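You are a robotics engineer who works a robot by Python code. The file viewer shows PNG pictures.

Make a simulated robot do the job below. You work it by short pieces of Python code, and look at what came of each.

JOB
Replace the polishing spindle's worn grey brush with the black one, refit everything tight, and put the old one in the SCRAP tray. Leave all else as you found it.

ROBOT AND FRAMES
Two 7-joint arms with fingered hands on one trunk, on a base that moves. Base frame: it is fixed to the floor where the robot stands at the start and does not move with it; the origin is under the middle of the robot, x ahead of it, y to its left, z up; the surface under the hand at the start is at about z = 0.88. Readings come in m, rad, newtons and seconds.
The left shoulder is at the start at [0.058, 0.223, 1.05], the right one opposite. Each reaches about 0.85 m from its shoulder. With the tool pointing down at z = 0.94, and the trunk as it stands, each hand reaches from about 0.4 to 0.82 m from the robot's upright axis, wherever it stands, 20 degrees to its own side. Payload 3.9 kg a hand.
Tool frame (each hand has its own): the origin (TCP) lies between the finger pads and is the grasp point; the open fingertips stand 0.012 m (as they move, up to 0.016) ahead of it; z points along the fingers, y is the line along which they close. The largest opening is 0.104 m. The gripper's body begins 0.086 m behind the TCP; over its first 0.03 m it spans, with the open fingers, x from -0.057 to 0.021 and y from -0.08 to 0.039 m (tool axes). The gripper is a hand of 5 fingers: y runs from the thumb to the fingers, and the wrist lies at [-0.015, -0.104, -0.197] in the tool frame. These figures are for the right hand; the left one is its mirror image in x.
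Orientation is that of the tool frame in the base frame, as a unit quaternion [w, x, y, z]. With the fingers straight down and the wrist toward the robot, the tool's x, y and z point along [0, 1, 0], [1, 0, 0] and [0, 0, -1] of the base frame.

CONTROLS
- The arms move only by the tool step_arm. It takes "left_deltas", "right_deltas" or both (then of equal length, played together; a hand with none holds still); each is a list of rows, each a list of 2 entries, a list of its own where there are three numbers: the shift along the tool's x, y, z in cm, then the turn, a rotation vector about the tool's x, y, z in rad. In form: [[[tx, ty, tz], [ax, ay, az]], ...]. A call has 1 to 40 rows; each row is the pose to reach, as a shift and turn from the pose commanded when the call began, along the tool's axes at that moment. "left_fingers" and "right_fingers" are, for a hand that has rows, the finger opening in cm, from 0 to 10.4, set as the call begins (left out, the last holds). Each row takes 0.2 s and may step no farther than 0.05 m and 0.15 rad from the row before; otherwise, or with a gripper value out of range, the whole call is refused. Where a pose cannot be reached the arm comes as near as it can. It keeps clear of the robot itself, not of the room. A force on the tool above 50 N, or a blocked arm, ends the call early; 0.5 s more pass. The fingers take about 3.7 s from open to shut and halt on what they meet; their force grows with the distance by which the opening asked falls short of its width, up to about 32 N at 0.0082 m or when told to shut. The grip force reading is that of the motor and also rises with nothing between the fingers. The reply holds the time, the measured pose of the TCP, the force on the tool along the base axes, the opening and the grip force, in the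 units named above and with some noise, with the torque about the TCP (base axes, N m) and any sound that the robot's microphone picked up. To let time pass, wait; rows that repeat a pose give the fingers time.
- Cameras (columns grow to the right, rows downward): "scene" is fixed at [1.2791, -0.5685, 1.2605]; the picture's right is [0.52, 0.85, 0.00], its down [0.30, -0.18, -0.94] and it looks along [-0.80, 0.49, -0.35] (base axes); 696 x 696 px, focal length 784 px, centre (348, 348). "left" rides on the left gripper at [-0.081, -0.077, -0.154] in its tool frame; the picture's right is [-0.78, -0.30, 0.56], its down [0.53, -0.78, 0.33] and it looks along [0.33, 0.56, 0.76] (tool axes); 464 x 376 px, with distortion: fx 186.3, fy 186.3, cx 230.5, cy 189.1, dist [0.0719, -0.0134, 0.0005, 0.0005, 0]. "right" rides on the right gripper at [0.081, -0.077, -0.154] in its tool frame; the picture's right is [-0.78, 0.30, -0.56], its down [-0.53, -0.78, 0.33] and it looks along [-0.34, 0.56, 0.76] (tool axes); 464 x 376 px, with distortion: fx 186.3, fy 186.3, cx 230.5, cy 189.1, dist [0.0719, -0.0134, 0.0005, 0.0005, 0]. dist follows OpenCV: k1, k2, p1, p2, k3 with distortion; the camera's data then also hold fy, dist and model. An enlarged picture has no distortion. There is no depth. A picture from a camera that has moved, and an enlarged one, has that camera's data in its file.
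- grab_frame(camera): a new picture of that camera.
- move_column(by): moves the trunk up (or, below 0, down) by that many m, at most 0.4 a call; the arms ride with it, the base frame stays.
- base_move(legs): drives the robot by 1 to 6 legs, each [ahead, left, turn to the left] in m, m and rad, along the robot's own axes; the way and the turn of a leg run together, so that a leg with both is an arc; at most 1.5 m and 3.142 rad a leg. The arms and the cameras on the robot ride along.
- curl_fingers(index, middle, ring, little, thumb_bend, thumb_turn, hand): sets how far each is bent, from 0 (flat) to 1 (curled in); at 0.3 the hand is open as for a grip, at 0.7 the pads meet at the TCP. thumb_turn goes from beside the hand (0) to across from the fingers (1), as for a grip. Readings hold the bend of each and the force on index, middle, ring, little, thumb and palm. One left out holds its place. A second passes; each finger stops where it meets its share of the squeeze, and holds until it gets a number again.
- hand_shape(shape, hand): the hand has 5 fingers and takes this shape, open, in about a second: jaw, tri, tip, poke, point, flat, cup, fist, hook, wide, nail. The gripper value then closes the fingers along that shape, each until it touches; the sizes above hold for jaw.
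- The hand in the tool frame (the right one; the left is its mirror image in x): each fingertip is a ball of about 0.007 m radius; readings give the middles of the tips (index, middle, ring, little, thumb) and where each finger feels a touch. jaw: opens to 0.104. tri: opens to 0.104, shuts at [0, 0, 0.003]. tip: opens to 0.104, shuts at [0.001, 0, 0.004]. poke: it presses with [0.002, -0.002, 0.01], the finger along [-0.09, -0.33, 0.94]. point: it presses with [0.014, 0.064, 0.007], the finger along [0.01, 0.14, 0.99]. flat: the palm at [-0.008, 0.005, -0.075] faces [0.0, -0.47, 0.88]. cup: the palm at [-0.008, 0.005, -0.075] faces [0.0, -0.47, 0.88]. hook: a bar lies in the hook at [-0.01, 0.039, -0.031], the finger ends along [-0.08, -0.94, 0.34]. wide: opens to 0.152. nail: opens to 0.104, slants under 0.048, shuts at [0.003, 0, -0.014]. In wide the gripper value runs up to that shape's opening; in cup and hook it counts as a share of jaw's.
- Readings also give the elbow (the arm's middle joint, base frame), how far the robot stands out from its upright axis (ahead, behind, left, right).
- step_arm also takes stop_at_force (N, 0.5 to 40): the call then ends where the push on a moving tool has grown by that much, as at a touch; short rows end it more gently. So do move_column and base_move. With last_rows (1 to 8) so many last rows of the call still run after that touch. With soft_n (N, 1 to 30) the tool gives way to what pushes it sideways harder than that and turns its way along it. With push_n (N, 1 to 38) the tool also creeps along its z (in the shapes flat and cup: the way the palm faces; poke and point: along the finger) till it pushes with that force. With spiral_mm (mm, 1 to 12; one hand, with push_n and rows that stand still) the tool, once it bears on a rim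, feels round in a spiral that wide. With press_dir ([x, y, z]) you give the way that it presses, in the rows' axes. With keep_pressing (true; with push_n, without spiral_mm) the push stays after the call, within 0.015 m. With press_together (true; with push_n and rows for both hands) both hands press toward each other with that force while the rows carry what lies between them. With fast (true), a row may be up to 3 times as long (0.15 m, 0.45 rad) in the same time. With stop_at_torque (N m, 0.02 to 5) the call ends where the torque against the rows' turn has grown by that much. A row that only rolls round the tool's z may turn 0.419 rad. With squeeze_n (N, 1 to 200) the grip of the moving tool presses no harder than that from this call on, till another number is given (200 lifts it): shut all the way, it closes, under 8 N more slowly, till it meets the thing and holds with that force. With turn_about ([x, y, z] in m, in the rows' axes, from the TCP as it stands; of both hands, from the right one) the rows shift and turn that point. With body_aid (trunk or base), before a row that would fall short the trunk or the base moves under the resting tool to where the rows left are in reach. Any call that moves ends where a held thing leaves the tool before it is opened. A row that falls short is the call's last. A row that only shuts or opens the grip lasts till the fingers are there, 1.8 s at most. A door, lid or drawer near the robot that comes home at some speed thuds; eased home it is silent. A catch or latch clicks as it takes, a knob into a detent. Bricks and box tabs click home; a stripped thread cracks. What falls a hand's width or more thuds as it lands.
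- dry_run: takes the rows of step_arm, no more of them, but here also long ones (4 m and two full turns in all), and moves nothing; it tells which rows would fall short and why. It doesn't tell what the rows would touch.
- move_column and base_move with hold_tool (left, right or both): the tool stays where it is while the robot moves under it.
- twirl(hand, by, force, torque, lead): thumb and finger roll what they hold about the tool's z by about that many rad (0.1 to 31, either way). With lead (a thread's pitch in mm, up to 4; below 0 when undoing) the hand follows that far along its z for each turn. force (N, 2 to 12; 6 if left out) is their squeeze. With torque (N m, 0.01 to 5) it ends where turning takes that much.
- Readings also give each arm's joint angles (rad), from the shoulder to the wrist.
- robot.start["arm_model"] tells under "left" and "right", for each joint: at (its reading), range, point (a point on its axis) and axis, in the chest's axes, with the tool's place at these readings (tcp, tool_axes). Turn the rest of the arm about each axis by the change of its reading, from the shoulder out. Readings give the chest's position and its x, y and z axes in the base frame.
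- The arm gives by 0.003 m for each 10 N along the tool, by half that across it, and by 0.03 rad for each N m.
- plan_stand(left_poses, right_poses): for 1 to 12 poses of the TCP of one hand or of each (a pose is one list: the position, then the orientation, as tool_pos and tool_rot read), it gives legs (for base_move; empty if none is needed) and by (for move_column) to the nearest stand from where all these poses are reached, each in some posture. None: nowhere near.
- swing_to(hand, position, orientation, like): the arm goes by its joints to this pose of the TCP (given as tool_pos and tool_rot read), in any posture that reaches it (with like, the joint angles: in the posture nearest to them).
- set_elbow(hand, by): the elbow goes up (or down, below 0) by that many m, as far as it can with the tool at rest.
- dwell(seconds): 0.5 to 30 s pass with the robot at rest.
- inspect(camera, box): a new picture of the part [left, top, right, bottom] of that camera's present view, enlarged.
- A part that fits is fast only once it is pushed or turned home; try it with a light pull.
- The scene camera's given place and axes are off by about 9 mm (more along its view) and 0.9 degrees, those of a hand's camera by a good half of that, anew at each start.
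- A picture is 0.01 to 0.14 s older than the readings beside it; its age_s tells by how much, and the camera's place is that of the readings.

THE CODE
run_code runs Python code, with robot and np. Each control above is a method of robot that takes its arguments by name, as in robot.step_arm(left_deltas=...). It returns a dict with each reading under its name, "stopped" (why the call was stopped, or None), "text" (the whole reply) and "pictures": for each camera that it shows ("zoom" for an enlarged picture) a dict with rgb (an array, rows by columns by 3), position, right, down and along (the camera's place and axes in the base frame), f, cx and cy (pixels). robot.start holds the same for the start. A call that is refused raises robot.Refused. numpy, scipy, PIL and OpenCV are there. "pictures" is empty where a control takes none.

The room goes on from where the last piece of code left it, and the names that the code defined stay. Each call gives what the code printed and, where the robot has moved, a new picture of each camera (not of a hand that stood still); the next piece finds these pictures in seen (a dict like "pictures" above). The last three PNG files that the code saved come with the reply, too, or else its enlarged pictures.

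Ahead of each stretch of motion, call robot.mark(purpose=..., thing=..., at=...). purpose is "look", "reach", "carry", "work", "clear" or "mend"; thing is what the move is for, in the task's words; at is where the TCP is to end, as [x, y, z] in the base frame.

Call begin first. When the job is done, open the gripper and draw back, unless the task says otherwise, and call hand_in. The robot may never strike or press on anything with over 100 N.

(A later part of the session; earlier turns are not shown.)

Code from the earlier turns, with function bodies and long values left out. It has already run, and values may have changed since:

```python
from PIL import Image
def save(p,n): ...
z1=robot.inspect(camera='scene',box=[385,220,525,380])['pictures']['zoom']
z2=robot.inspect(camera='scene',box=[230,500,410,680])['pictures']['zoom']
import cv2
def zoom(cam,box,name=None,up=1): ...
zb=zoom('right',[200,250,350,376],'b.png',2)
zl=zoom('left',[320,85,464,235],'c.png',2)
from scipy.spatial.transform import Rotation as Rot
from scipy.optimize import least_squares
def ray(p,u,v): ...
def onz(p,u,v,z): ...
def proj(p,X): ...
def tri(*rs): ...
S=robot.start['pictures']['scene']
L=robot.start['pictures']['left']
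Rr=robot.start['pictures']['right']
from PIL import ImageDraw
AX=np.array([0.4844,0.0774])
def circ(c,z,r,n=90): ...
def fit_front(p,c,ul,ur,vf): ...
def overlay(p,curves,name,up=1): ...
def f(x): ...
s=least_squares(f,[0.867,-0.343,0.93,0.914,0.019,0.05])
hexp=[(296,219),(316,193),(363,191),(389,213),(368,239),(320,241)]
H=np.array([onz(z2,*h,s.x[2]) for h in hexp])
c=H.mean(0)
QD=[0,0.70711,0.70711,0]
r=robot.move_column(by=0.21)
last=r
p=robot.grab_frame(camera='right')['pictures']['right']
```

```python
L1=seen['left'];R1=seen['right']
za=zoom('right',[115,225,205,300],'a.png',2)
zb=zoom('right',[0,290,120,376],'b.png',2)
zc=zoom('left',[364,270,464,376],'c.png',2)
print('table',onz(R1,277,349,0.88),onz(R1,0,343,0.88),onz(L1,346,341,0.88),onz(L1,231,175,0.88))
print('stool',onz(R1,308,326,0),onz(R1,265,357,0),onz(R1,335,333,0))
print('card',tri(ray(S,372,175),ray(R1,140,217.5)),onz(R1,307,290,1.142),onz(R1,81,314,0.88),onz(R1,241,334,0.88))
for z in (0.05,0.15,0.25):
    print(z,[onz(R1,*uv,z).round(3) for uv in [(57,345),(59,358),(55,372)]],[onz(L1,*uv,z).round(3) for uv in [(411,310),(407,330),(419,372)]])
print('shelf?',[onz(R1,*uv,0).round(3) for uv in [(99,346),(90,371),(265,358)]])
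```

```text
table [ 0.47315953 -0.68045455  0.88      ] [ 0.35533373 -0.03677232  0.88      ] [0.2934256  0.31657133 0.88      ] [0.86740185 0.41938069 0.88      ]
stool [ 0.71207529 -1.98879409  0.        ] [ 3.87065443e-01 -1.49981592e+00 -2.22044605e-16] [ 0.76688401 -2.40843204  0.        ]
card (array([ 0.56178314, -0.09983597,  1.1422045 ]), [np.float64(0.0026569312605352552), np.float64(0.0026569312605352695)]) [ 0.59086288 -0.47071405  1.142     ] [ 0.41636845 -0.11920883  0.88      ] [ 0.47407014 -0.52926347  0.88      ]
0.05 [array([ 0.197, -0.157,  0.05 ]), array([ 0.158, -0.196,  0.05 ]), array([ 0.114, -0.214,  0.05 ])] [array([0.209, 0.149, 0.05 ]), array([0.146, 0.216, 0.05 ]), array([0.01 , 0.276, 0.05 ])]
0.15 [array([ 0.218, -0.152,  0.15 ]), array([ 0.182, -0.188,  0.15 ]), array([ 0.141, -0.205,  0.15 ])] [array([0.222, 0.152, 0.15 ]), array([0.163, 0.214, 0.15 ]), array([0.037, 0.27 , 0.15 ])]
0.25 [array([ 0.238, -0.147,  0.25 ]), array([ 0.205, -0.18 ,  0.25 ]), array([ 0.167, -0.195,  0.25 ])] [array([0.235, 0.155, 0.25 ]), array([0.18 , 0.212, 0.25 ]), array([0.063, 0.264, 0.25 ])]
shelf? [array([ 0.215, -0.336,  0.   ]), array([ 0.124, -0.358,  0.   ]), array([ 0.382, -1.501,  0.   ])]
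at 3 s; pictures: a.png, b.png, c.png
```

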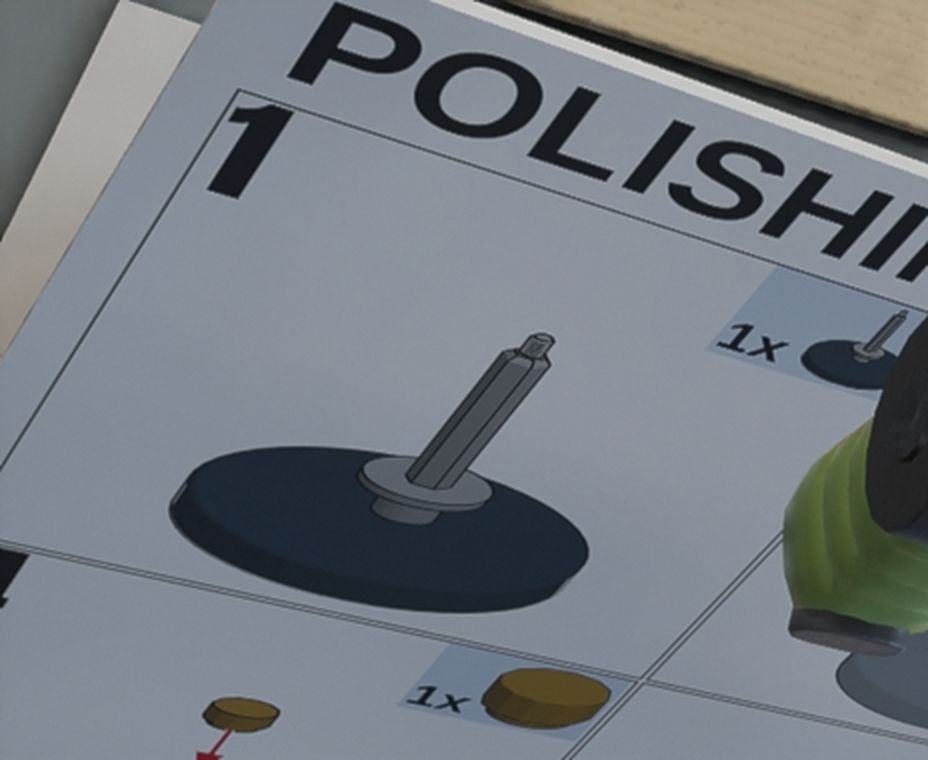

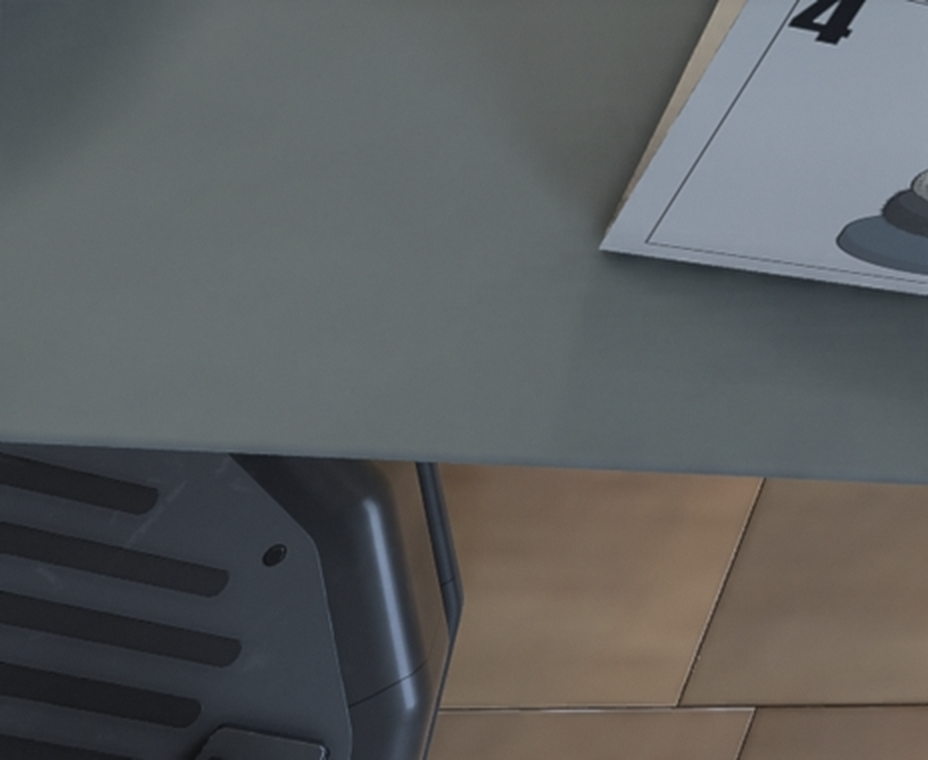

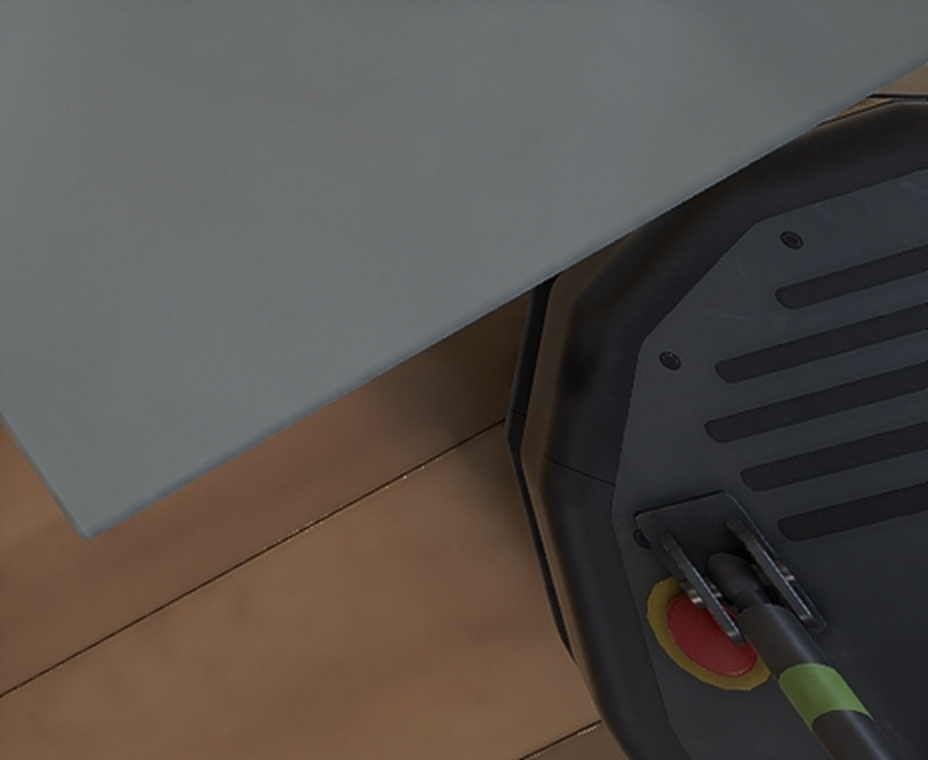

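```python
za=zoom('right',[150,250,180,274],'a.png',2)
zb=zoom('right',[235,255,315,320],'b.png',2)
zc=zoom('right',[105,285,155,325],'c.png',2)
AM=robot.start['arm_model']
def fk(side,q):
    m=AM[side];R=np.eye(3);t=np.zeros(3);pts=[]
    for i in range(7):
        p=np.array(m['point'][i]);a=np.array(m['axis'][i]);a=a/np.linalg.norm(a)
        pts.append(R@p+t)
        Ri=Rot.from_rotvec(a*(q[i]-m['at'][i])).as_matrix()
        t=R@(p-Ri@p)+t;R=R@Ri
    return R@np.array(m['tcp'])+t,R@np.array(m['tool_axes']).T,np.array(pts)
for s_ in ('left','right'):
    P,Rm,pts=fk(s_,last[s_+'_joint angles']);C=np.array(last['chest axes']).T;c=np.array(last['chest position'])
    print(C@P+c,C@pts[3]+c,(C@Rm).round(2))
def Rz(a): return Rot.from_euler('z',a).as_matrix()
RD=np.array([[0,1,0],[1,0,0],[0,0,-1.]])
def Ry(deg): return Rz(np.radians(deg))@RD
def chest(st): 
    R=Rz(np.radians(st[2])); return np.array([st[0],st[1],0])+R@np.array([-0.027,-0.0045,1.269]),R
def ik(side,st,P,Rm,q0,ez=None):
    c,C=chest(st);rg=np.array(AM[side]['range'])
    def f(q):
        p,R,pts=fk(side,q)
        e=list((C@p+c-P)*10)+list(Rot.from_matrix(C@R@Rm.T).as_rotvec()*2)
        e+=list((q-q0)*0.003)
        if ez is not None: e.append(0.3*((C@pts[3]+c)[2]-ez))
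        return e
    s=least_squares(f,np.clip(q0,rg[:,0]+1e-3,rg[:,1]-1e-3),bounds=(rg[:,0],rg[:,1]))
    p,R,pts=fk(side,s.x);pts=pts@C.T+c
    return s.x,np.linalg.norm(s.fun[:6]),pts
cardTop=np.linspace([0.561,-0.10,1.142],[0.617,-0.505,1.142],30)
cardAll=np.vstack([cardTop,np.linspace([0.417,-0.12,0.88],[0.561,-0.10,1.142],20)])
def clr(pts):
    A=np.vstack([np.linspace(pts[1],pts[3],20),np.linspace(pts[3],pts[5],20)])
    return np.linalg.norm(A[:,None]-cardAll[None],axis=2).min()
for st in [(0.06,-0.2,40),(0.07,-0.25,50),(0.08,-0.3,40)]:
    print(st)
    for n,side,P,yaw,ez in [('black','right',(0.8675,-0.343,0.93),0,1.4),('tray','right',(0.773,-0.121,0.935),20,1.4),('grey','right',(0.484,0.077,0.976),60,1.35),('greyup','right',(0.484,0.077,1.10),60,1.35),('cap','left',(0.484,0.077,1.043),0,1.25),('park','left',(0.48,0.23,0.902),20,1.2)]:
        q,e,pts=ik(side,st,np.array(P),Ry(yaw),np.array(last[side+'_joint angles']),ez)
        print(' ',n,q.round(2),round(e,3),'elbow',pts[3].round(2),'clr',round(clr(pts),3))
```

```text
[0.45992216 0.27241335 1.30519179] [0.24770091 0.44912437 1.26970942] [[-0.  1.  0.]
 [ 1.  0.  0.]
 [ 0.  0. -1.]]
[ 0.55647281 -0.16670106  1.28655612] [ 0.28189209 -0.39002446  1.34395791] [[-0.  1.  0.]
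 [ 1.  0. -0.]
 [-0.  0. -1.]]
(0.06, -0.2, 40)
  black [ 1.78  1.01 -2.57  1.04 -1.64  0.46 -2.14] 0.001 elbow [ 0.53 -0.46  1.29] clr 0.079
  tray [ 1.83  0.71 -2.57  1.31 -1.94  0.5  -1.77] 0.0 elbow [ 0.54 -0.36  1.32] clr 0.074
  grey [ 1.87  0.38 -2.29  1.78 -2.21  0.68 -1.66] 0.0 elbow [ 0.51 -0.26  1.35] clr 0.126
  greyup [ 1.87  0.55 -1.86  1.82 -1.93  1.01 -2.06] 0.0 elbow [ 0.53 -0.31  1.35] clr 0.194
  cap [ 1.51  0.32 -1.58  1.6   1.11 -1.02  0.7 ] 0.0 elbow [0.12 0.24 1.25] clr 0.282
  park [ 1.35  0.38 -1.77  1.25  0.97 -0.74  0.84] 0.0 elbow [0.09 0.25 1.2 ] clr 0.346
(0.07, -0.25, 50)
  black [ 1.92  1.28 -2.57  1.26 -1.99  0.6  -1.88] 0.0 elbow [ 0.56 -0.51  1.29] clr 0.084
  tray [ 1.88  0.88 -2.57  1.44 -2.09  0.61 -1.61] 0.0 elbow [ 0.58 -0.38  1.32] clr 0.083
  grey [ 1.88  0.45 -2.31  1.79 -2.22  0.74 -1.57] 0.0 elbow [ 0.54 -0.25  1.35] clr 0.121
  greyup [ 1.88  0.62 -1.89  1.83 -1.96  1.07 -1.96] 0.0 elbow [ 0.56 -0.3   1.35] clr 0.19
  cap [ 1.51  0.18 -1.57  1.39  1.27 -0.94  0.42] 0.0 elbow [0.09 0.17 1.25] clr 0.282
  park [ 1.36  0.14 -1.81  0.89  1.32 -0.62  0.41] 0.0 elbow [0.09 0.16 1.2 ] clr 0.346
(0.08, -0.3, 40)
  black [ 1.77  0.84 -2.57  1.1  -1.77  0.55 -1.83] 0.001 elbow [ 0.56 -0.5   1.3 ] clr 0.089
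  tray [ 1.77  0.44 -2.57  1.14 -1.75  0.54 -1.76] 0.001 elbow [ 0.55 -0.37  1.31] clr 0.074
  grey [ 1.85  0.05 -2.34  1.42 -1.92  0.58 -1.77] 0.0 elbow [ 0.48 -0.27  1.35] clr 0.131
  greyup [ 1.84  0.24 -1.86  1.47 -1.84  0.98 -2.11] 0.0 elbow [ 0.51 -0.31  1.35] clr 0.196
  cap [ 1.5   0.49 -1.56  1.52  1.27 -0.94  0.41] 0.0 elbow [0.09 0.17 1.25] clr 0.282
  park [ 1.34  0.45 -1.74  1.01  1.29 -0.62  0.4 ] 0.0 elbow [0.09 0.16 1.2 ] clr 0.346
at 3 s; pictures: a.png, b.png, c.png
```

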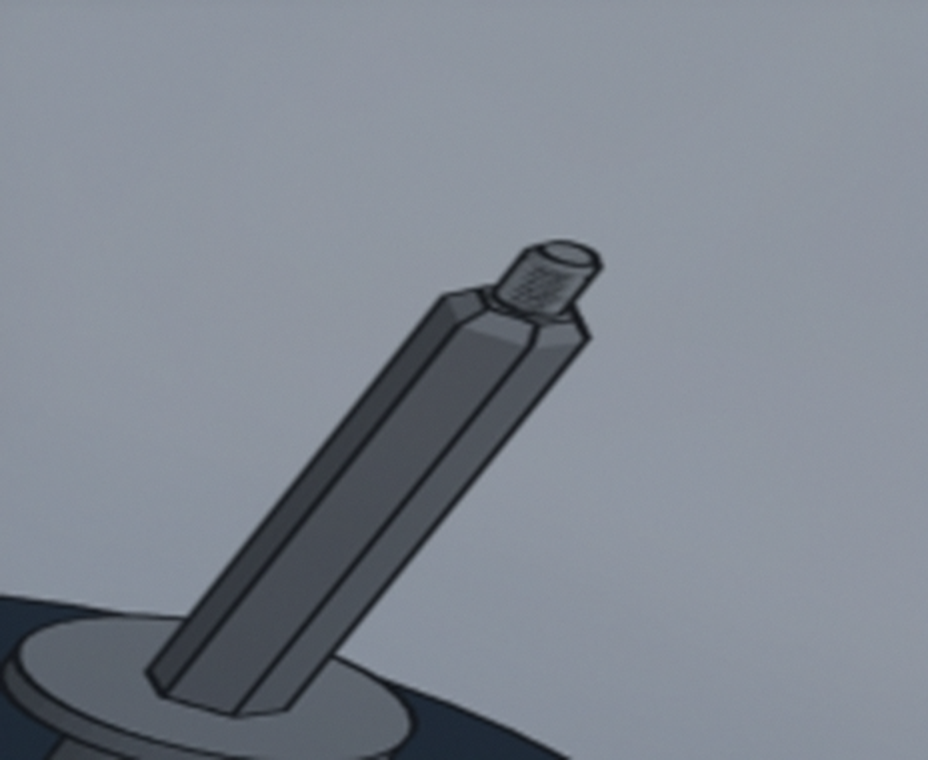

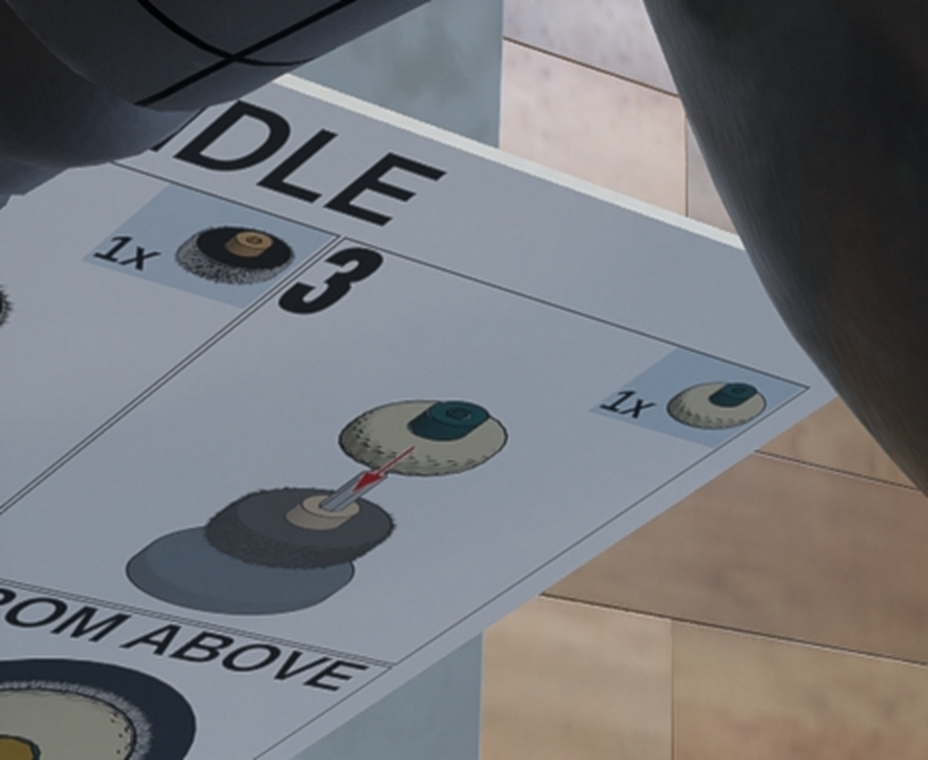

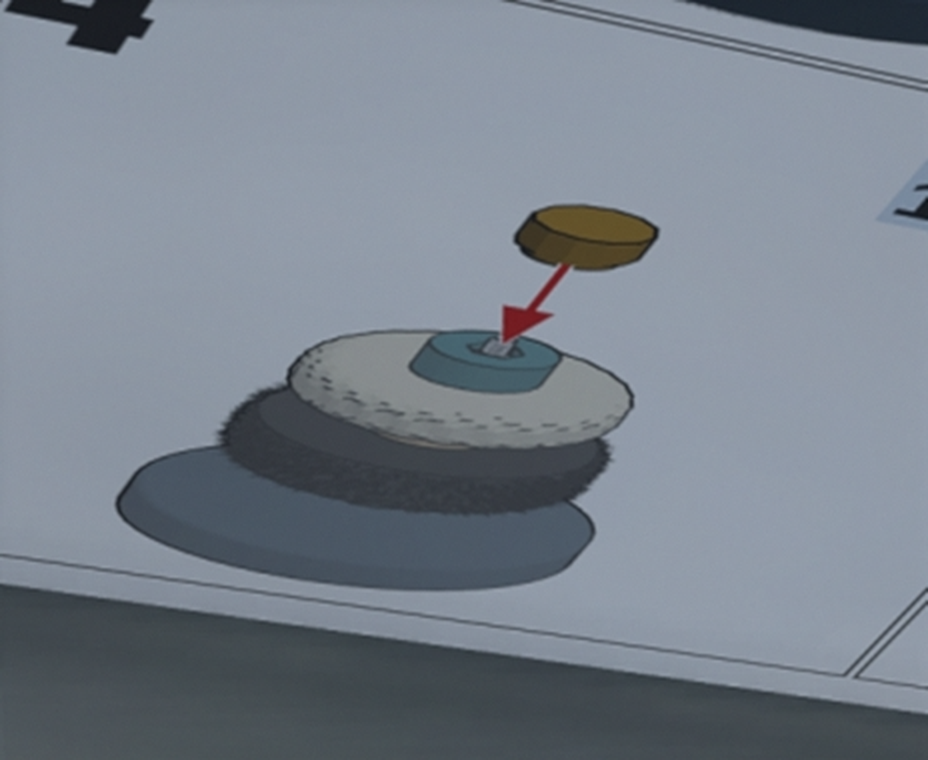

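```python
T10=np.radians(10.2)
def uv2xy(u,v): return u*np.cos(T10)-v*np.sin(T10),u*np.sin(T10)+v*np.cos(T10)
qR0=np.array([1.85,0.8,-2.3,1.3,-1.9,0.6,-1.8]);qL0=np.array([1.5,0.3,-1.5,1.5,1.2,-1,0.6])
for v in (-0.28,-0.36):
  for h in (40,50,60):
    st=(*uv2xy(0.05,v),h);out=[]
    for n,P,yaws in [('black',(0.8675,-0.343,0.93),(0,30,60,80)),('tray',(0.773,-0.121,0.935),(30,60,90)),('grey',(0.484,0.077,0.976),(40,70,100))]:
        o=[]
        for yaw in yaws:
            q,e,pts=ik('right',st,np.array(P),Ry(yaw),qR0,1.33);o.append(round(clr(pts),3) if e<0.01 else None)
        out.append((n,[float(x) if x else None for x in o]))
    q,e,pts=ik('left',st,np.array((0.45,0.22,0.902)),Ry(10),qL0,1.2)
    print(np.round(st,3),out,'park',round(e,3),q[3].round(2))
```

```text
[ 0.099 -0.267 40.   ] [('black', [0.095, 0.093, None, None]), ('tray', [0.087, None, None]), ('grey', [0.143, 0.108, None])] park 0.0 1.35
[ 0.099 -0.267 50.   ] [('black', [0.09, 0.087, None, None]), ('tray', [0.094, 0.11, None]), ('grey', [0.133, 0.102, 0.075])] park 0.0 1.13
[ 0.099 -0.267 60.   ] [('black', [0.109, 0.111, None, 0.144]), ('tray', [0.095, 0.109, None]), ('grey', [0.126, 0.097, 0.074])] park 0.0 0.86
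[ 0.113 -0.345 40.   ] [('black', [0.103, 0.103, None, None]), ('tray', [0.084, None, None]), ('grey', [0.156, 0.114, None])] park 0.0 1.09
[ 0.113 -0.345 50.   ] [('black', [0.107, 0.104, None, None]), ('tray', [0.096, 0.115, None]), ('grey', [0.144, 0.107, 0.068])] park 0.0 0.81
[ 0.113 -0.345 60.   ] [('black', [0.093, 0.122, None, 0.157]), ('tray', [0.102, 0.122, None]), ('grey', [0.134, 0.101, 0.075])] park 0.003 0.09
at 3 s; pictures: none, as the robot has not moved
```

```python
th=np.radians(50);V=np.array([[np.sin(th),-(1-np.cos(th))],[1-np.cos(th),np.sin(th)]])/th
al=np.linalg.solve(V,np.array([0.105,-0.30])-np.array(last['robot x, y, heading'][:2]));print(al)
robot.mark(purpose='reach',thing="polishing spindle's nut",at=[0.2,0.227,1.30])
r=robot.base_move(legs=[[float(al[0]),float(al[1]),float(th)]]);print(r['text']);last=r
```

```text
[-0.03421333 -0.33183856]
t: 6.7
left_tool_pos: [0.2, 0.223, 1.3028]
left_tool_rot: [-0.001, 0.347, 0.938, 0.0]
left_contact_force: [0.1, -0.5, -0.6]
left_moment: [-0.04, -0.01, 0.0]
left_opening: 0.1038
left_grasp_force: 0.0
left_shape: jaw
left_bend: [0.3, 0.3, 0.3, 0.3, 0.3, 0.97]
left_finger forces: [0.0, 0.0, 0.0, 0.0, 0.0, 0.0]
left_fingertips: [[-0.0056, 0.0572, 0.0031], [0.011, 0.059, 0.0041], [0.0282, 0.06, 0.0001], [0.043, 0.0568, -0.0185], [-0.0002, -0.0587, 0.0014]]
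left_joint angles: [1.506, 0.794, -0.642, 1.806, 1.15, -2.009, 0.688]
left_elbow: [-0.0759, 0.175, 1.2719]
right_tool_pos: [0.5963, 0.01, 1.2859]
right_tool_rot: [0.0, 0.348, 0.938, 0.0]
right_contact_force: [0.2, -0.3, 0.4]
right_moment: [-0.04, 0.01, 0.03]
right_opening: 0.1036
right_grasp_force: 0.1
right_shape: jaw
right_bend: [0.3, 0.3, 0.3, 0.3, 0.3, 0.97]
right_finger forces: [0.0, 0.0, 0.0, 0.0, 0.0, 0.0]
right_fingertips: [[0.0058, 0.0576, 0.003], [-0.0109, 0.0593, 0.0039], [-0.0288, 0.0594, 0.0], [-0.0428, 0.0561, -0.0184], [-0.0002, -0.0588, 0.002]]
right_joint angles: [1.817, 0.593, -1.25, 1.475, -1.909, 1.625, -2.323]
right_elbow: [0.5847, -0.3467, 1.3437]
trunk travel left (down, up): [-0.383, 0.008]
robot x, y, heading: [0.1051, -0.307, 0.86]
stands out: [0.636, 0.307, 0.53, 0.467]
chest position: [0.0865, -0.3266, 1.269]
chest axes: [[0.6513, 0.7588, -0.0025], [-0.7588, 0.6513, -0.0003], [0.0014, 0.0021, 1.0]]
at 7 s; pictures: scene, right, left
```

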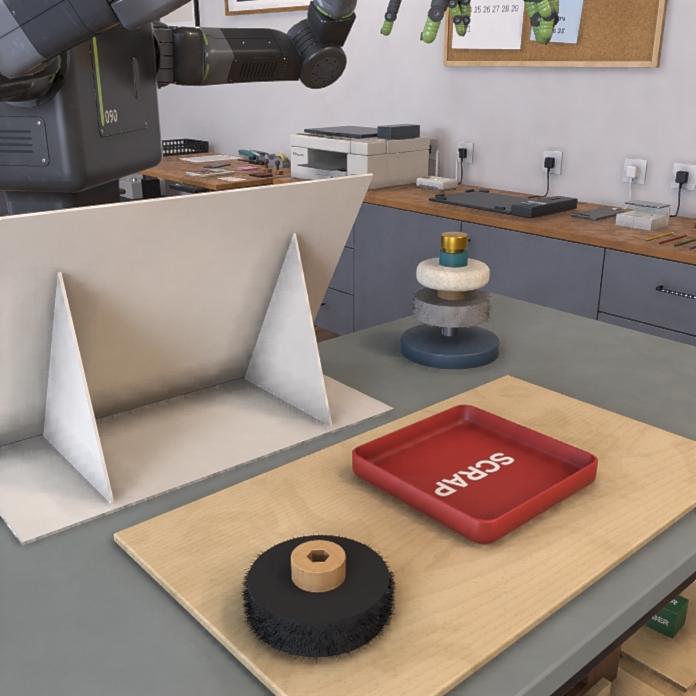

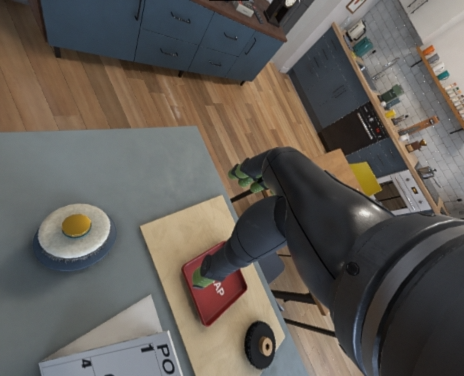

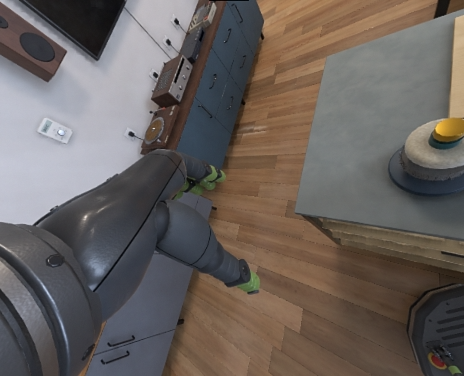

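```python
L2=seen['left'];R2=seen['right']
zr2=zoom('right',[30,190,125,275],'a.png',2)
zl2=zoom('left',[384,105,464,200],'b.png',2)
overlay(zr2,[circ(AX,1.043,0.0177),circ(AX,0.899,0.0675)],'a.png',2)
overlay(zl2,[circ(AX,1.043,0.0177),circ(AX,0.899,0.0675)],'b.png',2)
def q2R(q): return Rot.from_quat([q[1],q[2],q[3],q[0]]).as_matrix()
def R2q(R): q=Rot.from_matrix(R).as_quat(); return [float(q[3]),float(q[0]),float(q[1]),float(q[2])]
def yawof(R): return np.degrees(np.arctan2(R[1,1],R[0,1]))
cmd={}
def sync(side): cmd[side]=(np.array(last[side+'_tool_pos']),q2R(last[side+'_tool_rot']))
sync('left');sync('right')
from scipy.spatial.transform import Slerp
def path(side,wps,step=0.03,astep=0.11,smooth=True):
    """wps: list of (pos,R[,step]); returns world poses, corners rounded"""
    P,R=cmd[side];out=[]
    for w in wps:
        p=np.array(w[0],float);Rn=w[1] if w[1] is not None else R;s=w[2] if len(w)>2 else step
        rv=Rot.from_matrix(R.T@Rn).as_rotvec()
        n=max(1,int(np.ceil(max(np.linalg.norm(p-P)/s,np.linalg.norm(rv)/astep)-1e-6)))
        for i in range(1,n+1): out.append([P+(p-P)*i/n,R@Rot.from_rotvec(rv*i/n).as_matrix()])
        P,R=p,Rn
    return out
def torows(side,poses):
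    P,R=cmd[side]
    return [[(R.T@(p-P)*100).tolist(),Rot.from_matrix(R.T@Rn).as_rotvec().tolist()] for p,Rn in poses]
def brief(r,side):
    R=q2R(r[side+'_tool_rot'])
    print('t',r['t'],'stopped',r['stopped'],'| pos',r[side+'_tool_pos'],'yaw',round(yawof(R),1),'z',R[:,2].round(3),'F',r[side+'_contact_force'],'M',r[side+'_moment'],'open',r[side+'_opening'],'grip',r[side+'_grasp_force'],'ff',r[side+'_finger forces'],'elbow',r[side+'_elbow'],'q',r[side+'_joint angles'],'chest',r['chest position'])
    known=set(robot.start.keys())
    for k in r:
        if k not in known: print('   ',k,':',r[k])
def go(side,wps,fingers=None,hold=0,step=0.03,astep=0.11,**kw):
    global last
    ps=path(side,wps,step,astep);ps+= [ps[-1]]*hold
    a={side+'_deltas':torows(side,ps)}
    if fingers is not None: a[side+'_fingers']=fingers
    r=robot.step_arm(**a,**kw);last=r
    if r['stopped'] or 'push_n' in kw or 'soft_n' in kw: sync(side)
    else: cmd[side]=tuple(ps[-1])
    brief(r,side);return r
def dry(side,wps,step=0.03,astep=0.11):
    r=robot.dry_run(**{side+'_deltas':torows(side,path(side,wps,step,astep))});print(r['text']);return r
wp=[((0.36,0.14,1.14),Ry(25)),((0.46,0.088,1.10),Ry(12)),((*AX,1.085),Ry(10))]
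dry('left',wp+[((*AX,1.043),Ry(10))]);
```

```text
every row is in reach
left fingertips at the last pose, as now bent (base frame): [[0.542, 0.08, 1.043], [0.54, 0.097, 1.042], [0.538, 0.114, 1.046], [0.532, 0.128, 1.065], [0.426, 0.065, 1.044]]
at 7 s; pictures: scene, a.png, b.png
```

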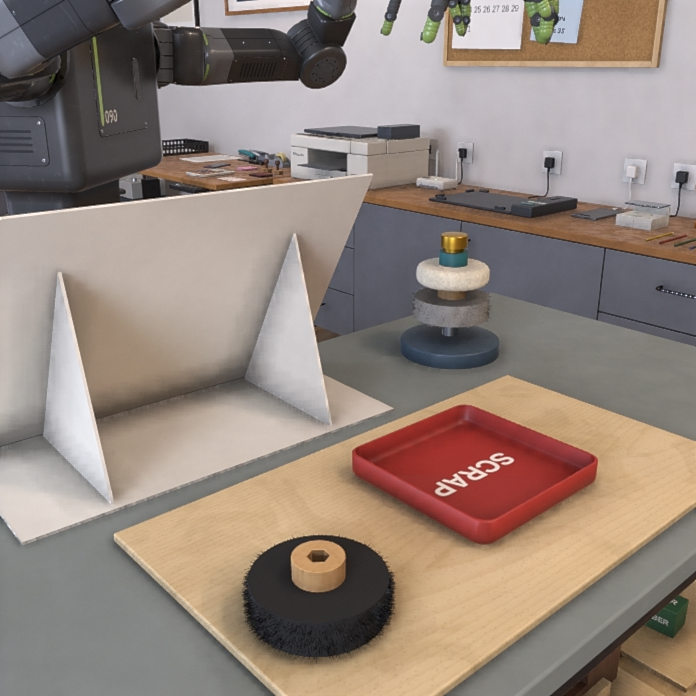

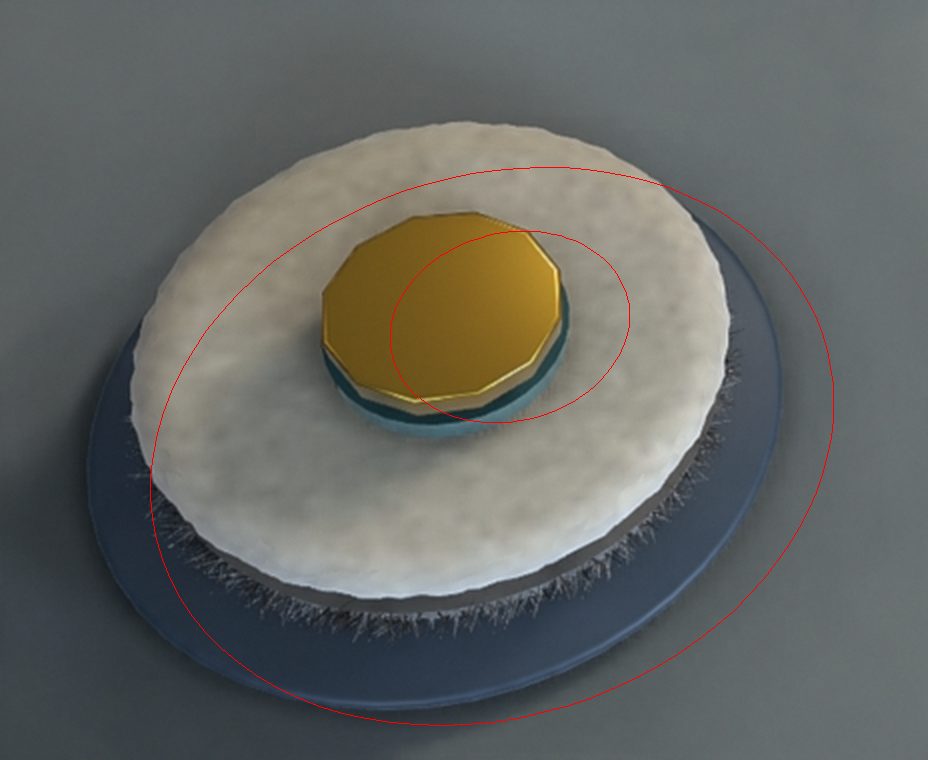

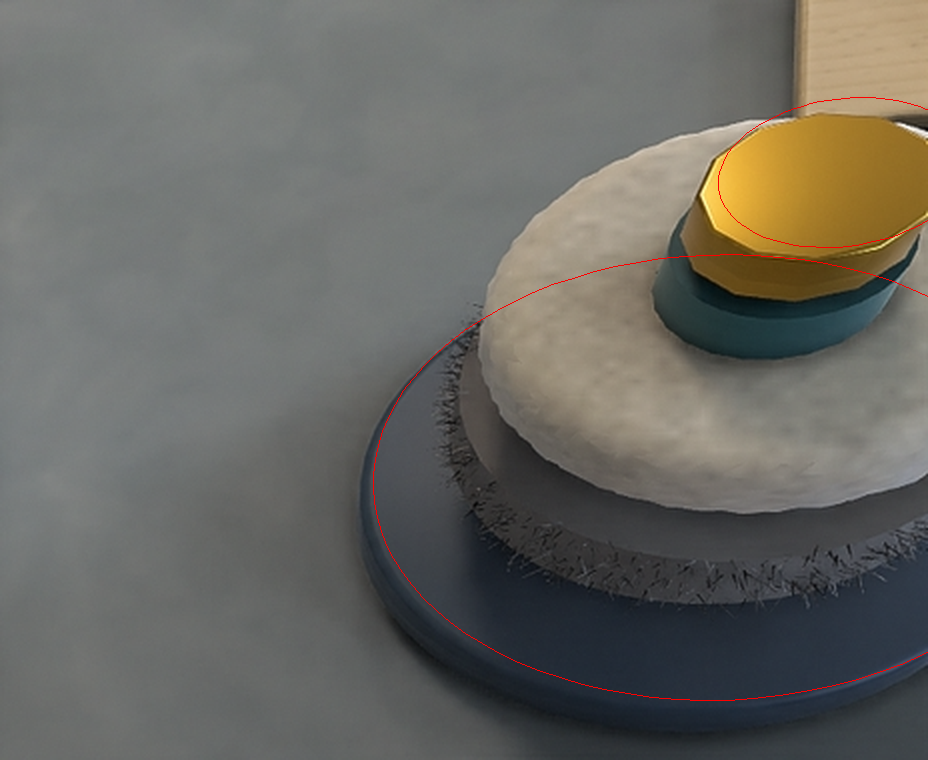

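```python
obs=[] # (cam, stand, picture, name, u, v, sigma_px)
def addc(cam,stand,p,d,ref=True):
    g=cv2.cvtColor(p['rgb'],cv2.COLOR_RGB2GRAY)
    for n,(u,v) in d.items():
        obs.append([cam,stand,p,n,float(u),float(v),0.7])
addc('scene',0,S,dict(bNL=(508.5,375.5),bNR=(114,534.5),cTL=(372.5,174.5),fL=(393.5,407.5)))
addc('left',0,L,dict(bFL=(266,78),bNL=(353,128),tFL=(195,150)))
addc('right',0,Rr,dict(bFL=(121,38),bNL=(28,141),fL=(144,203),cTL=(206,151),cBL=(77,342)))
addc('left',0,L1,dict(bFL=(290,123),bNL=(359,172),tFL=(231,175),tNL=(346,341),fL=(437,131)))
addc('right',0,R1,dict(bFL=(112,104),bNL=(51,188),fL=(126,225),cTL=(140,217.5),cBL=(81,314)))
addc('left',1,L2,dict(bFL=(455,18),tFL=(326,57),tNL=(295,213)))
addc('right',1,R2,dict(bFL=(222,195),bNL=(140,226),tFL=(196,126),fL=(151,294),cTL=(169,331),cBL=(38,364)))
def montage(ob,name,h=8,up=10):
    W=2*h*up;nc=6;nr=(len(ob)+nc-1)//nc
    im=Image.new('RGB',(nc*W,nr*W));d=ImageDraw.Draw(im)
    for i,o in enumerate(ob):
        u,v=o[4:6]
        c=Image.fromarray(o[2]['rgb']).transform((W,W),Image.EXTENT,(u-h,v-h,u+h,v+h),Image.BICUBIC)
        x,y=i%nc*W,i//nc*W;im.paste(c,(x,y));d.ellipse([x+W/2-2,y+W/2-2,x+W/2+2,y+W/2+2],fill=(255,0,0));d.text((x+2,y+2),f'{i} {o[3]}',fill=(255,255,0))
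    im.save(name)
montage(obs,'a.png')
```

```text
at 7 s; pictures: a.png
```

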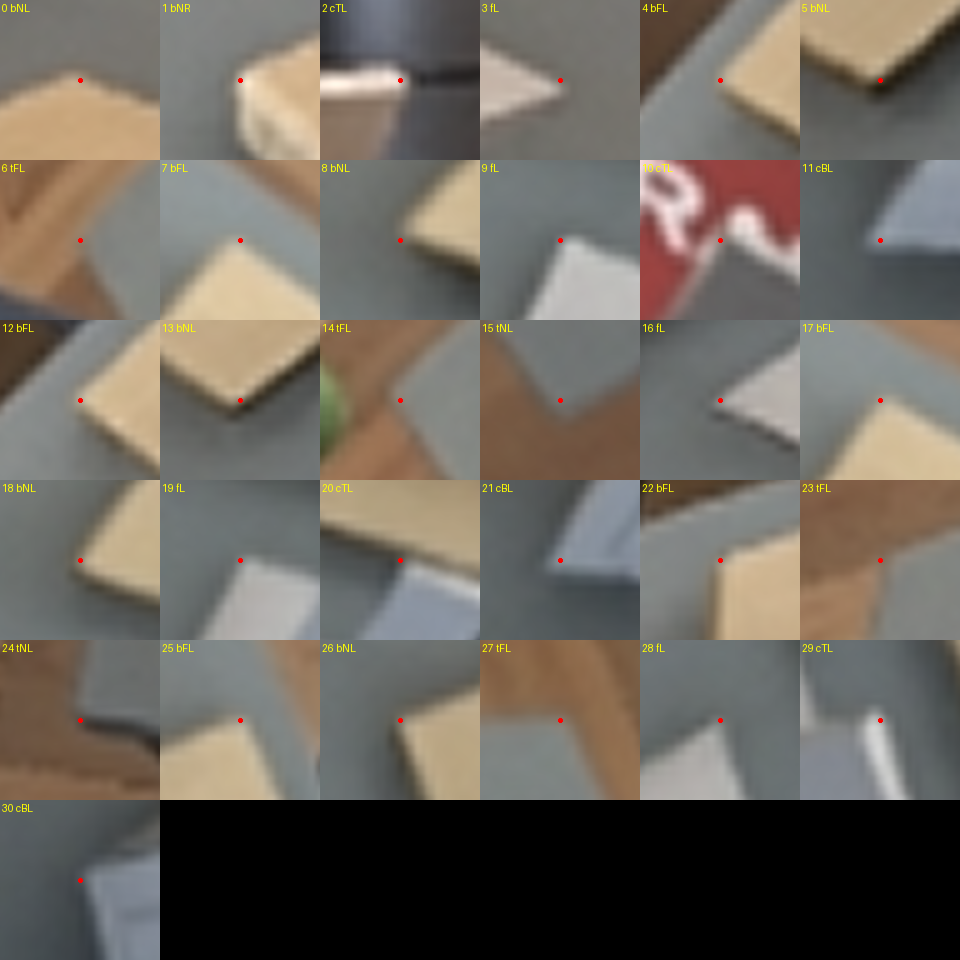

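```python
corr={0:(-.2,-.7),1:(-.1,-.3),2:(.7,-1.0),3:(1.0,1.0),4:(0,0),5:(-.6,0),6:(.3,.1),7:(-.4,-.3),8:(0,-.6),9:(.4,-.4),10:(.2,-1.0),11:(-1.4,.6),12:(-.3,-.1),13:(-.7,.7),14:(-.8,-.6),15:(.2,2),16:(-.3,0),17:(.3,-.4),18:(-.1,.4),19:(.5,0),20:(.5,.2),21:(-1.5,1.1),22:(0,.1),23:(.7,.3),24:(-.3,-.7),25:(.3,-.1),26:(0,.3),27:(.6,-.5),28:(0,.2),29:(-1.5,-.8),30:(.3,-.9)}
for i,(a,b) in corr.items(): obs[i][4]+=a;obs[i][5]+=b
obs=[o for o in obs if o[3]!='bNR']
obs+= [['scene',0,z1,'cap',346,63.5,1.5],['left',0,zl,'cap',(766-2)/2,(140+2)/2,1.0],['right',1,zr2,'cap',441.5/2,306/2,1.5],['left',1,zl2,'cap',(820)/2,187/2,2.5],['left',0,L1,'cap',401.5,190,0.8],
       ['scene',0,z2,'hub',342,216,1.5],['right',0,R1,'hub',237,190,0.8],['right',1,R2,'hub',268,346,1.0]]
names=sorted({o[3] for o in obs})
X0={n:tri(*[ray(o[2],o[4],o[5]) for o in obs if o[3]==n])[0] for n in names}
def fixcam(p,e):
    B=np.stack([p['right'],p['down'],p['along']],1);q=dict(p)
    q['position']=np.array(p['position'])+B@e[:3];B=B@Rot.from_rotvec(e[3:]).as_matrix()
    q['right'],q['down'],q['along']=B.T;return q
def BA(odo=0.003):
    def un(x): return dict(scene=x[:6],left=x[6:12],right=x[12:18]),x[18:21],{n:x[21+3*i:24+3*i] for i,n in enumerate(names)}
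    def f(x):
        E,od,X=un(x);r=[]
        for cam,st,p,n,u,v,s in obs:
            P=X[n] if isinstance(n,str) else n
            if cam!='scene' and st==0: P=Rz(od[2])@P+[od[0],od[1],0]
            r+=list((proj(fixcam(p,E[cam]),P)[0]-[u,v])/s)
        r+=list(E['scene']/[.005,.005,.008,.009,.009,.009])
        for c in ('left','right'): r+=list(E[c]/[.003,.003,.004,.005,.005,.005])
        r+=list(od/[odo,odo,odo]);return r
    s=least_squares(f,np.r_[np.zeros(21),np.concatenate([X0[n] for n in names])],x_scale=0.003)
    return un(s.x),s
for odo in (1e-4,0.01):
    (E,od,X),s=BA(odo);print('cost',round(2*s.cost,1),len(s.fun)-len(s.x),'odo',od.round(4))
    for k in E: print(k,E[k].round(4))
    for k in X: print(k,X[k].round(4))
```

```text
cost 37.5 49 odo [ 0. -0. -0.]
scene [-0.0018  0.0023 -0.0044  0.0001 -0.0047  0.0031]
left [ 0.0046  0.0042 -0.0044  0.0026 -0.0032  0.0009]
right [ 0.0039  0.0053 -0.005  -0.0021  0.0115 -0.0065]
bFL [0.8969 0.1227 0.8841]
bNL [0.6027 0.07   0.8839]
cBL [ 0.408  -0.132   0.8623]
cTL [ 0.5594 -0.1062  1.1423]
cap [0.4788 0.0744 1.0405]
fL [ 0.6022 -0.1023  0.8796]
hub [ 0.8704 -0.3506  0.9306]
tFL [0.8735 0.4233 0.8745]
tNL [0.285  0.3172 0.8764]
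cost 22.9 49 odo [ 0.006  -0.0017 -0.0032]
scene [ 0.0022  0.0024 -0.0007 -0.0002 -0.002   0.0004]
left [ 0.0004  0.0017  0.0015  0.0026 -0.0041  0.0016]
right [ 0.0019 -0.0001 -0.0025 -0.0011  0.0114 -0.0033]
bFL [0.897  0.131  0.8834]
bNL [0.6028 0.0781 0.8825]
cBL [ 0.4081 -0.1242  0.8613]
cTL [ 0.5593 -0.0992  1.1406]
cap [0.4791 0.0817 1.0392]
fL [ 0.6025 -0.0944  0.8778]
hub [ 0.8702 -0.3436  0.9287]
tFL [0.8766 0.4329 0.8709]
tNL [0.2854 0.3234 0.88  ]
at 7 s; pictures: none, as the robot has not moved
```

```python
AX=np.array([0.4795,0.079])
robot.mark(purpose='reach',thing="polishing spindle's nut",at=[0.4795,0.079,1.041])
r=robot.hand_shape(shape='tip',hand='left');last=r
r=go('left',[((0.35,0.145,1.15),Ry(28)),((0.43,0.104,1.10),Ry(16)),((0.47,0.084,1.085),Ry(11),0.022),((*AX,1.068),Ry(10),0.012)],fingers=5.8,step=0.035)
print(r['left_fingertips'])
za=zoom('scene',[395,175,515,295],'a.png')
zb=zoom('left',[170,130,370,300],'b.png',2)
```

```text
t 11.7 stopped None | pos [0.4794, 0.0773, 1.071] yaw 10.1 z [ 0.003  0.003 -1.   ] F [0.4, 0.6, 0.2] M [0.02, 0.0, 0.02] open 0.0612 grip 0.0 ff [0.0, 0.1, 0.0, 0.0, 0.1, 0.1] elbow [0.0873, 0.128, 1.1811] q [1.262, 0.279, -1.131, 1.525, 0.963, -1.3, 0.433] chest [0.0871, -0.3276, 1.2691]
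    left joints allow a turn about the tool's z of : [1.571, -1.745]
[[0.0, 0.0358, 0.0046], [0.0085, -0.0034, -0.0469], [0.025, -0.0066, -0.0564], [0.0364, -0.0074, -0.0621], [-0.0002, -0.0374, 0.0035]]
at 12 s; pictures: scene, left, a.png, b.png
```

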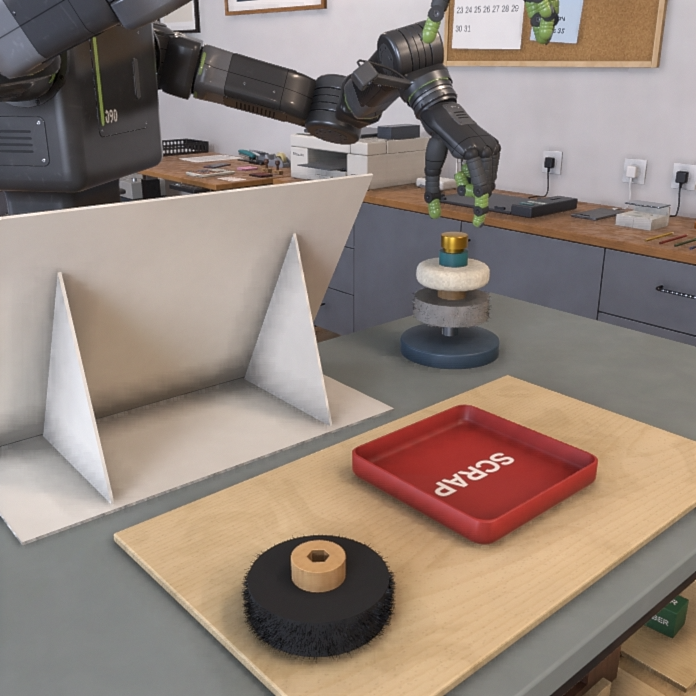

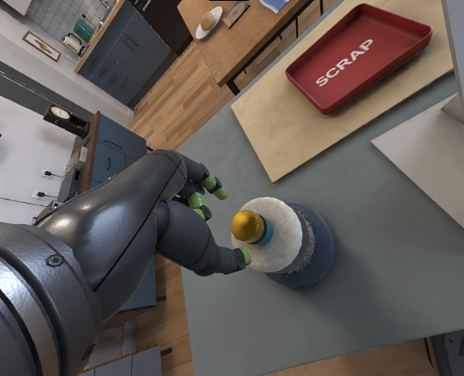

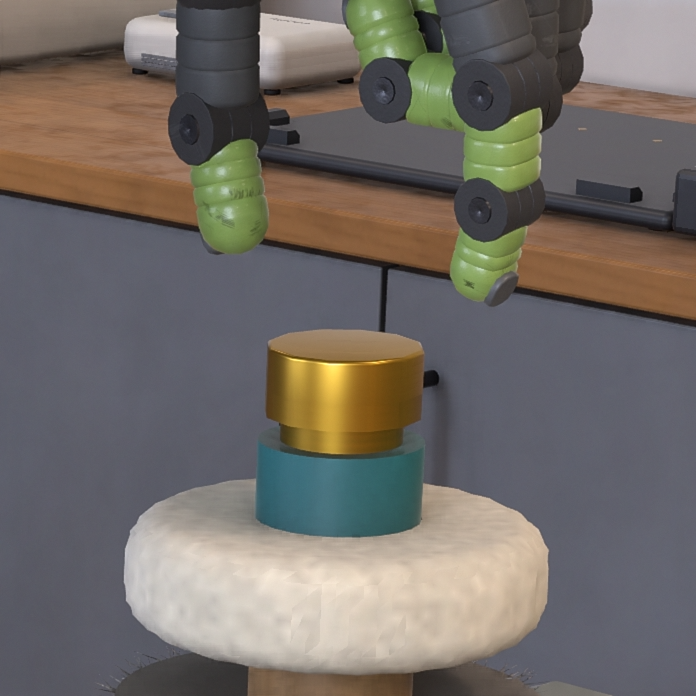

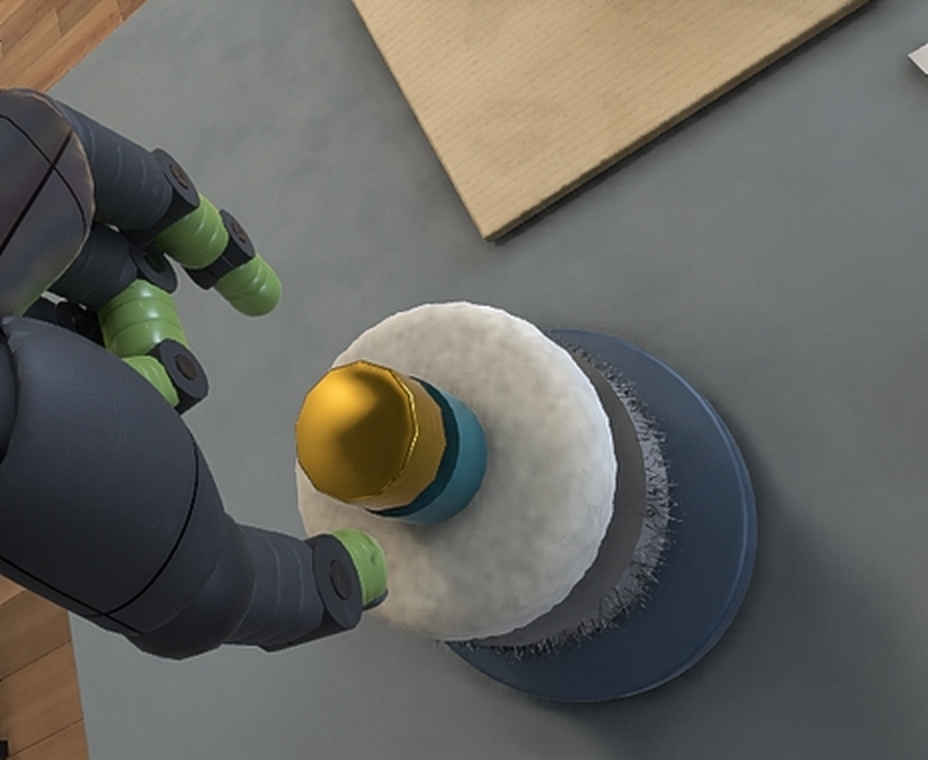

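```python
rr=robot.inspect(camera='scene',box=[395,175,515,295]);print(rr['text'][:600])
def tipsW(r,side): return np.array(r[side+'_tool_pos'])+np.array(r[side+'_fingertips'])@q2R(r[side+'_tool_rot']).T
cur=rr if 'left_fingertips' in rr else last
T=tipsW(cur,'left');print(T)
print(proj(za,T[[0,4]]),proj(zb,T[[0,4]])*2, zb['position'], seen['left']['position'])
overlay(za,[T[[0]],T[[4]]],'a.png');overlay(zb,[T[[0]],T[[4]]],'b.png',2)
```

```text
5.80 times; it has an f, cx and cy of its own
[[0.51465254 0.08361636 1.06650982]
 [0.47443632 0.08492485 1.11791102]
 [0.46835712 0.10057463 1.12744348]
 [0.46554803 0.11163823 1.13317024]
 [0.44262845 0.07052994 1.06738482]]
[[460.8456994  261.98281732]
 [214.57609886 211.99858183]] [[262.96216838 302.81551857]
 [361.67194137 595.21304356]] [ 0.4179 -0.0169  1.225 ] [ 0.4179 -0.0169  1.225 ]
at 12 s; pictures: a.png, b.png
```

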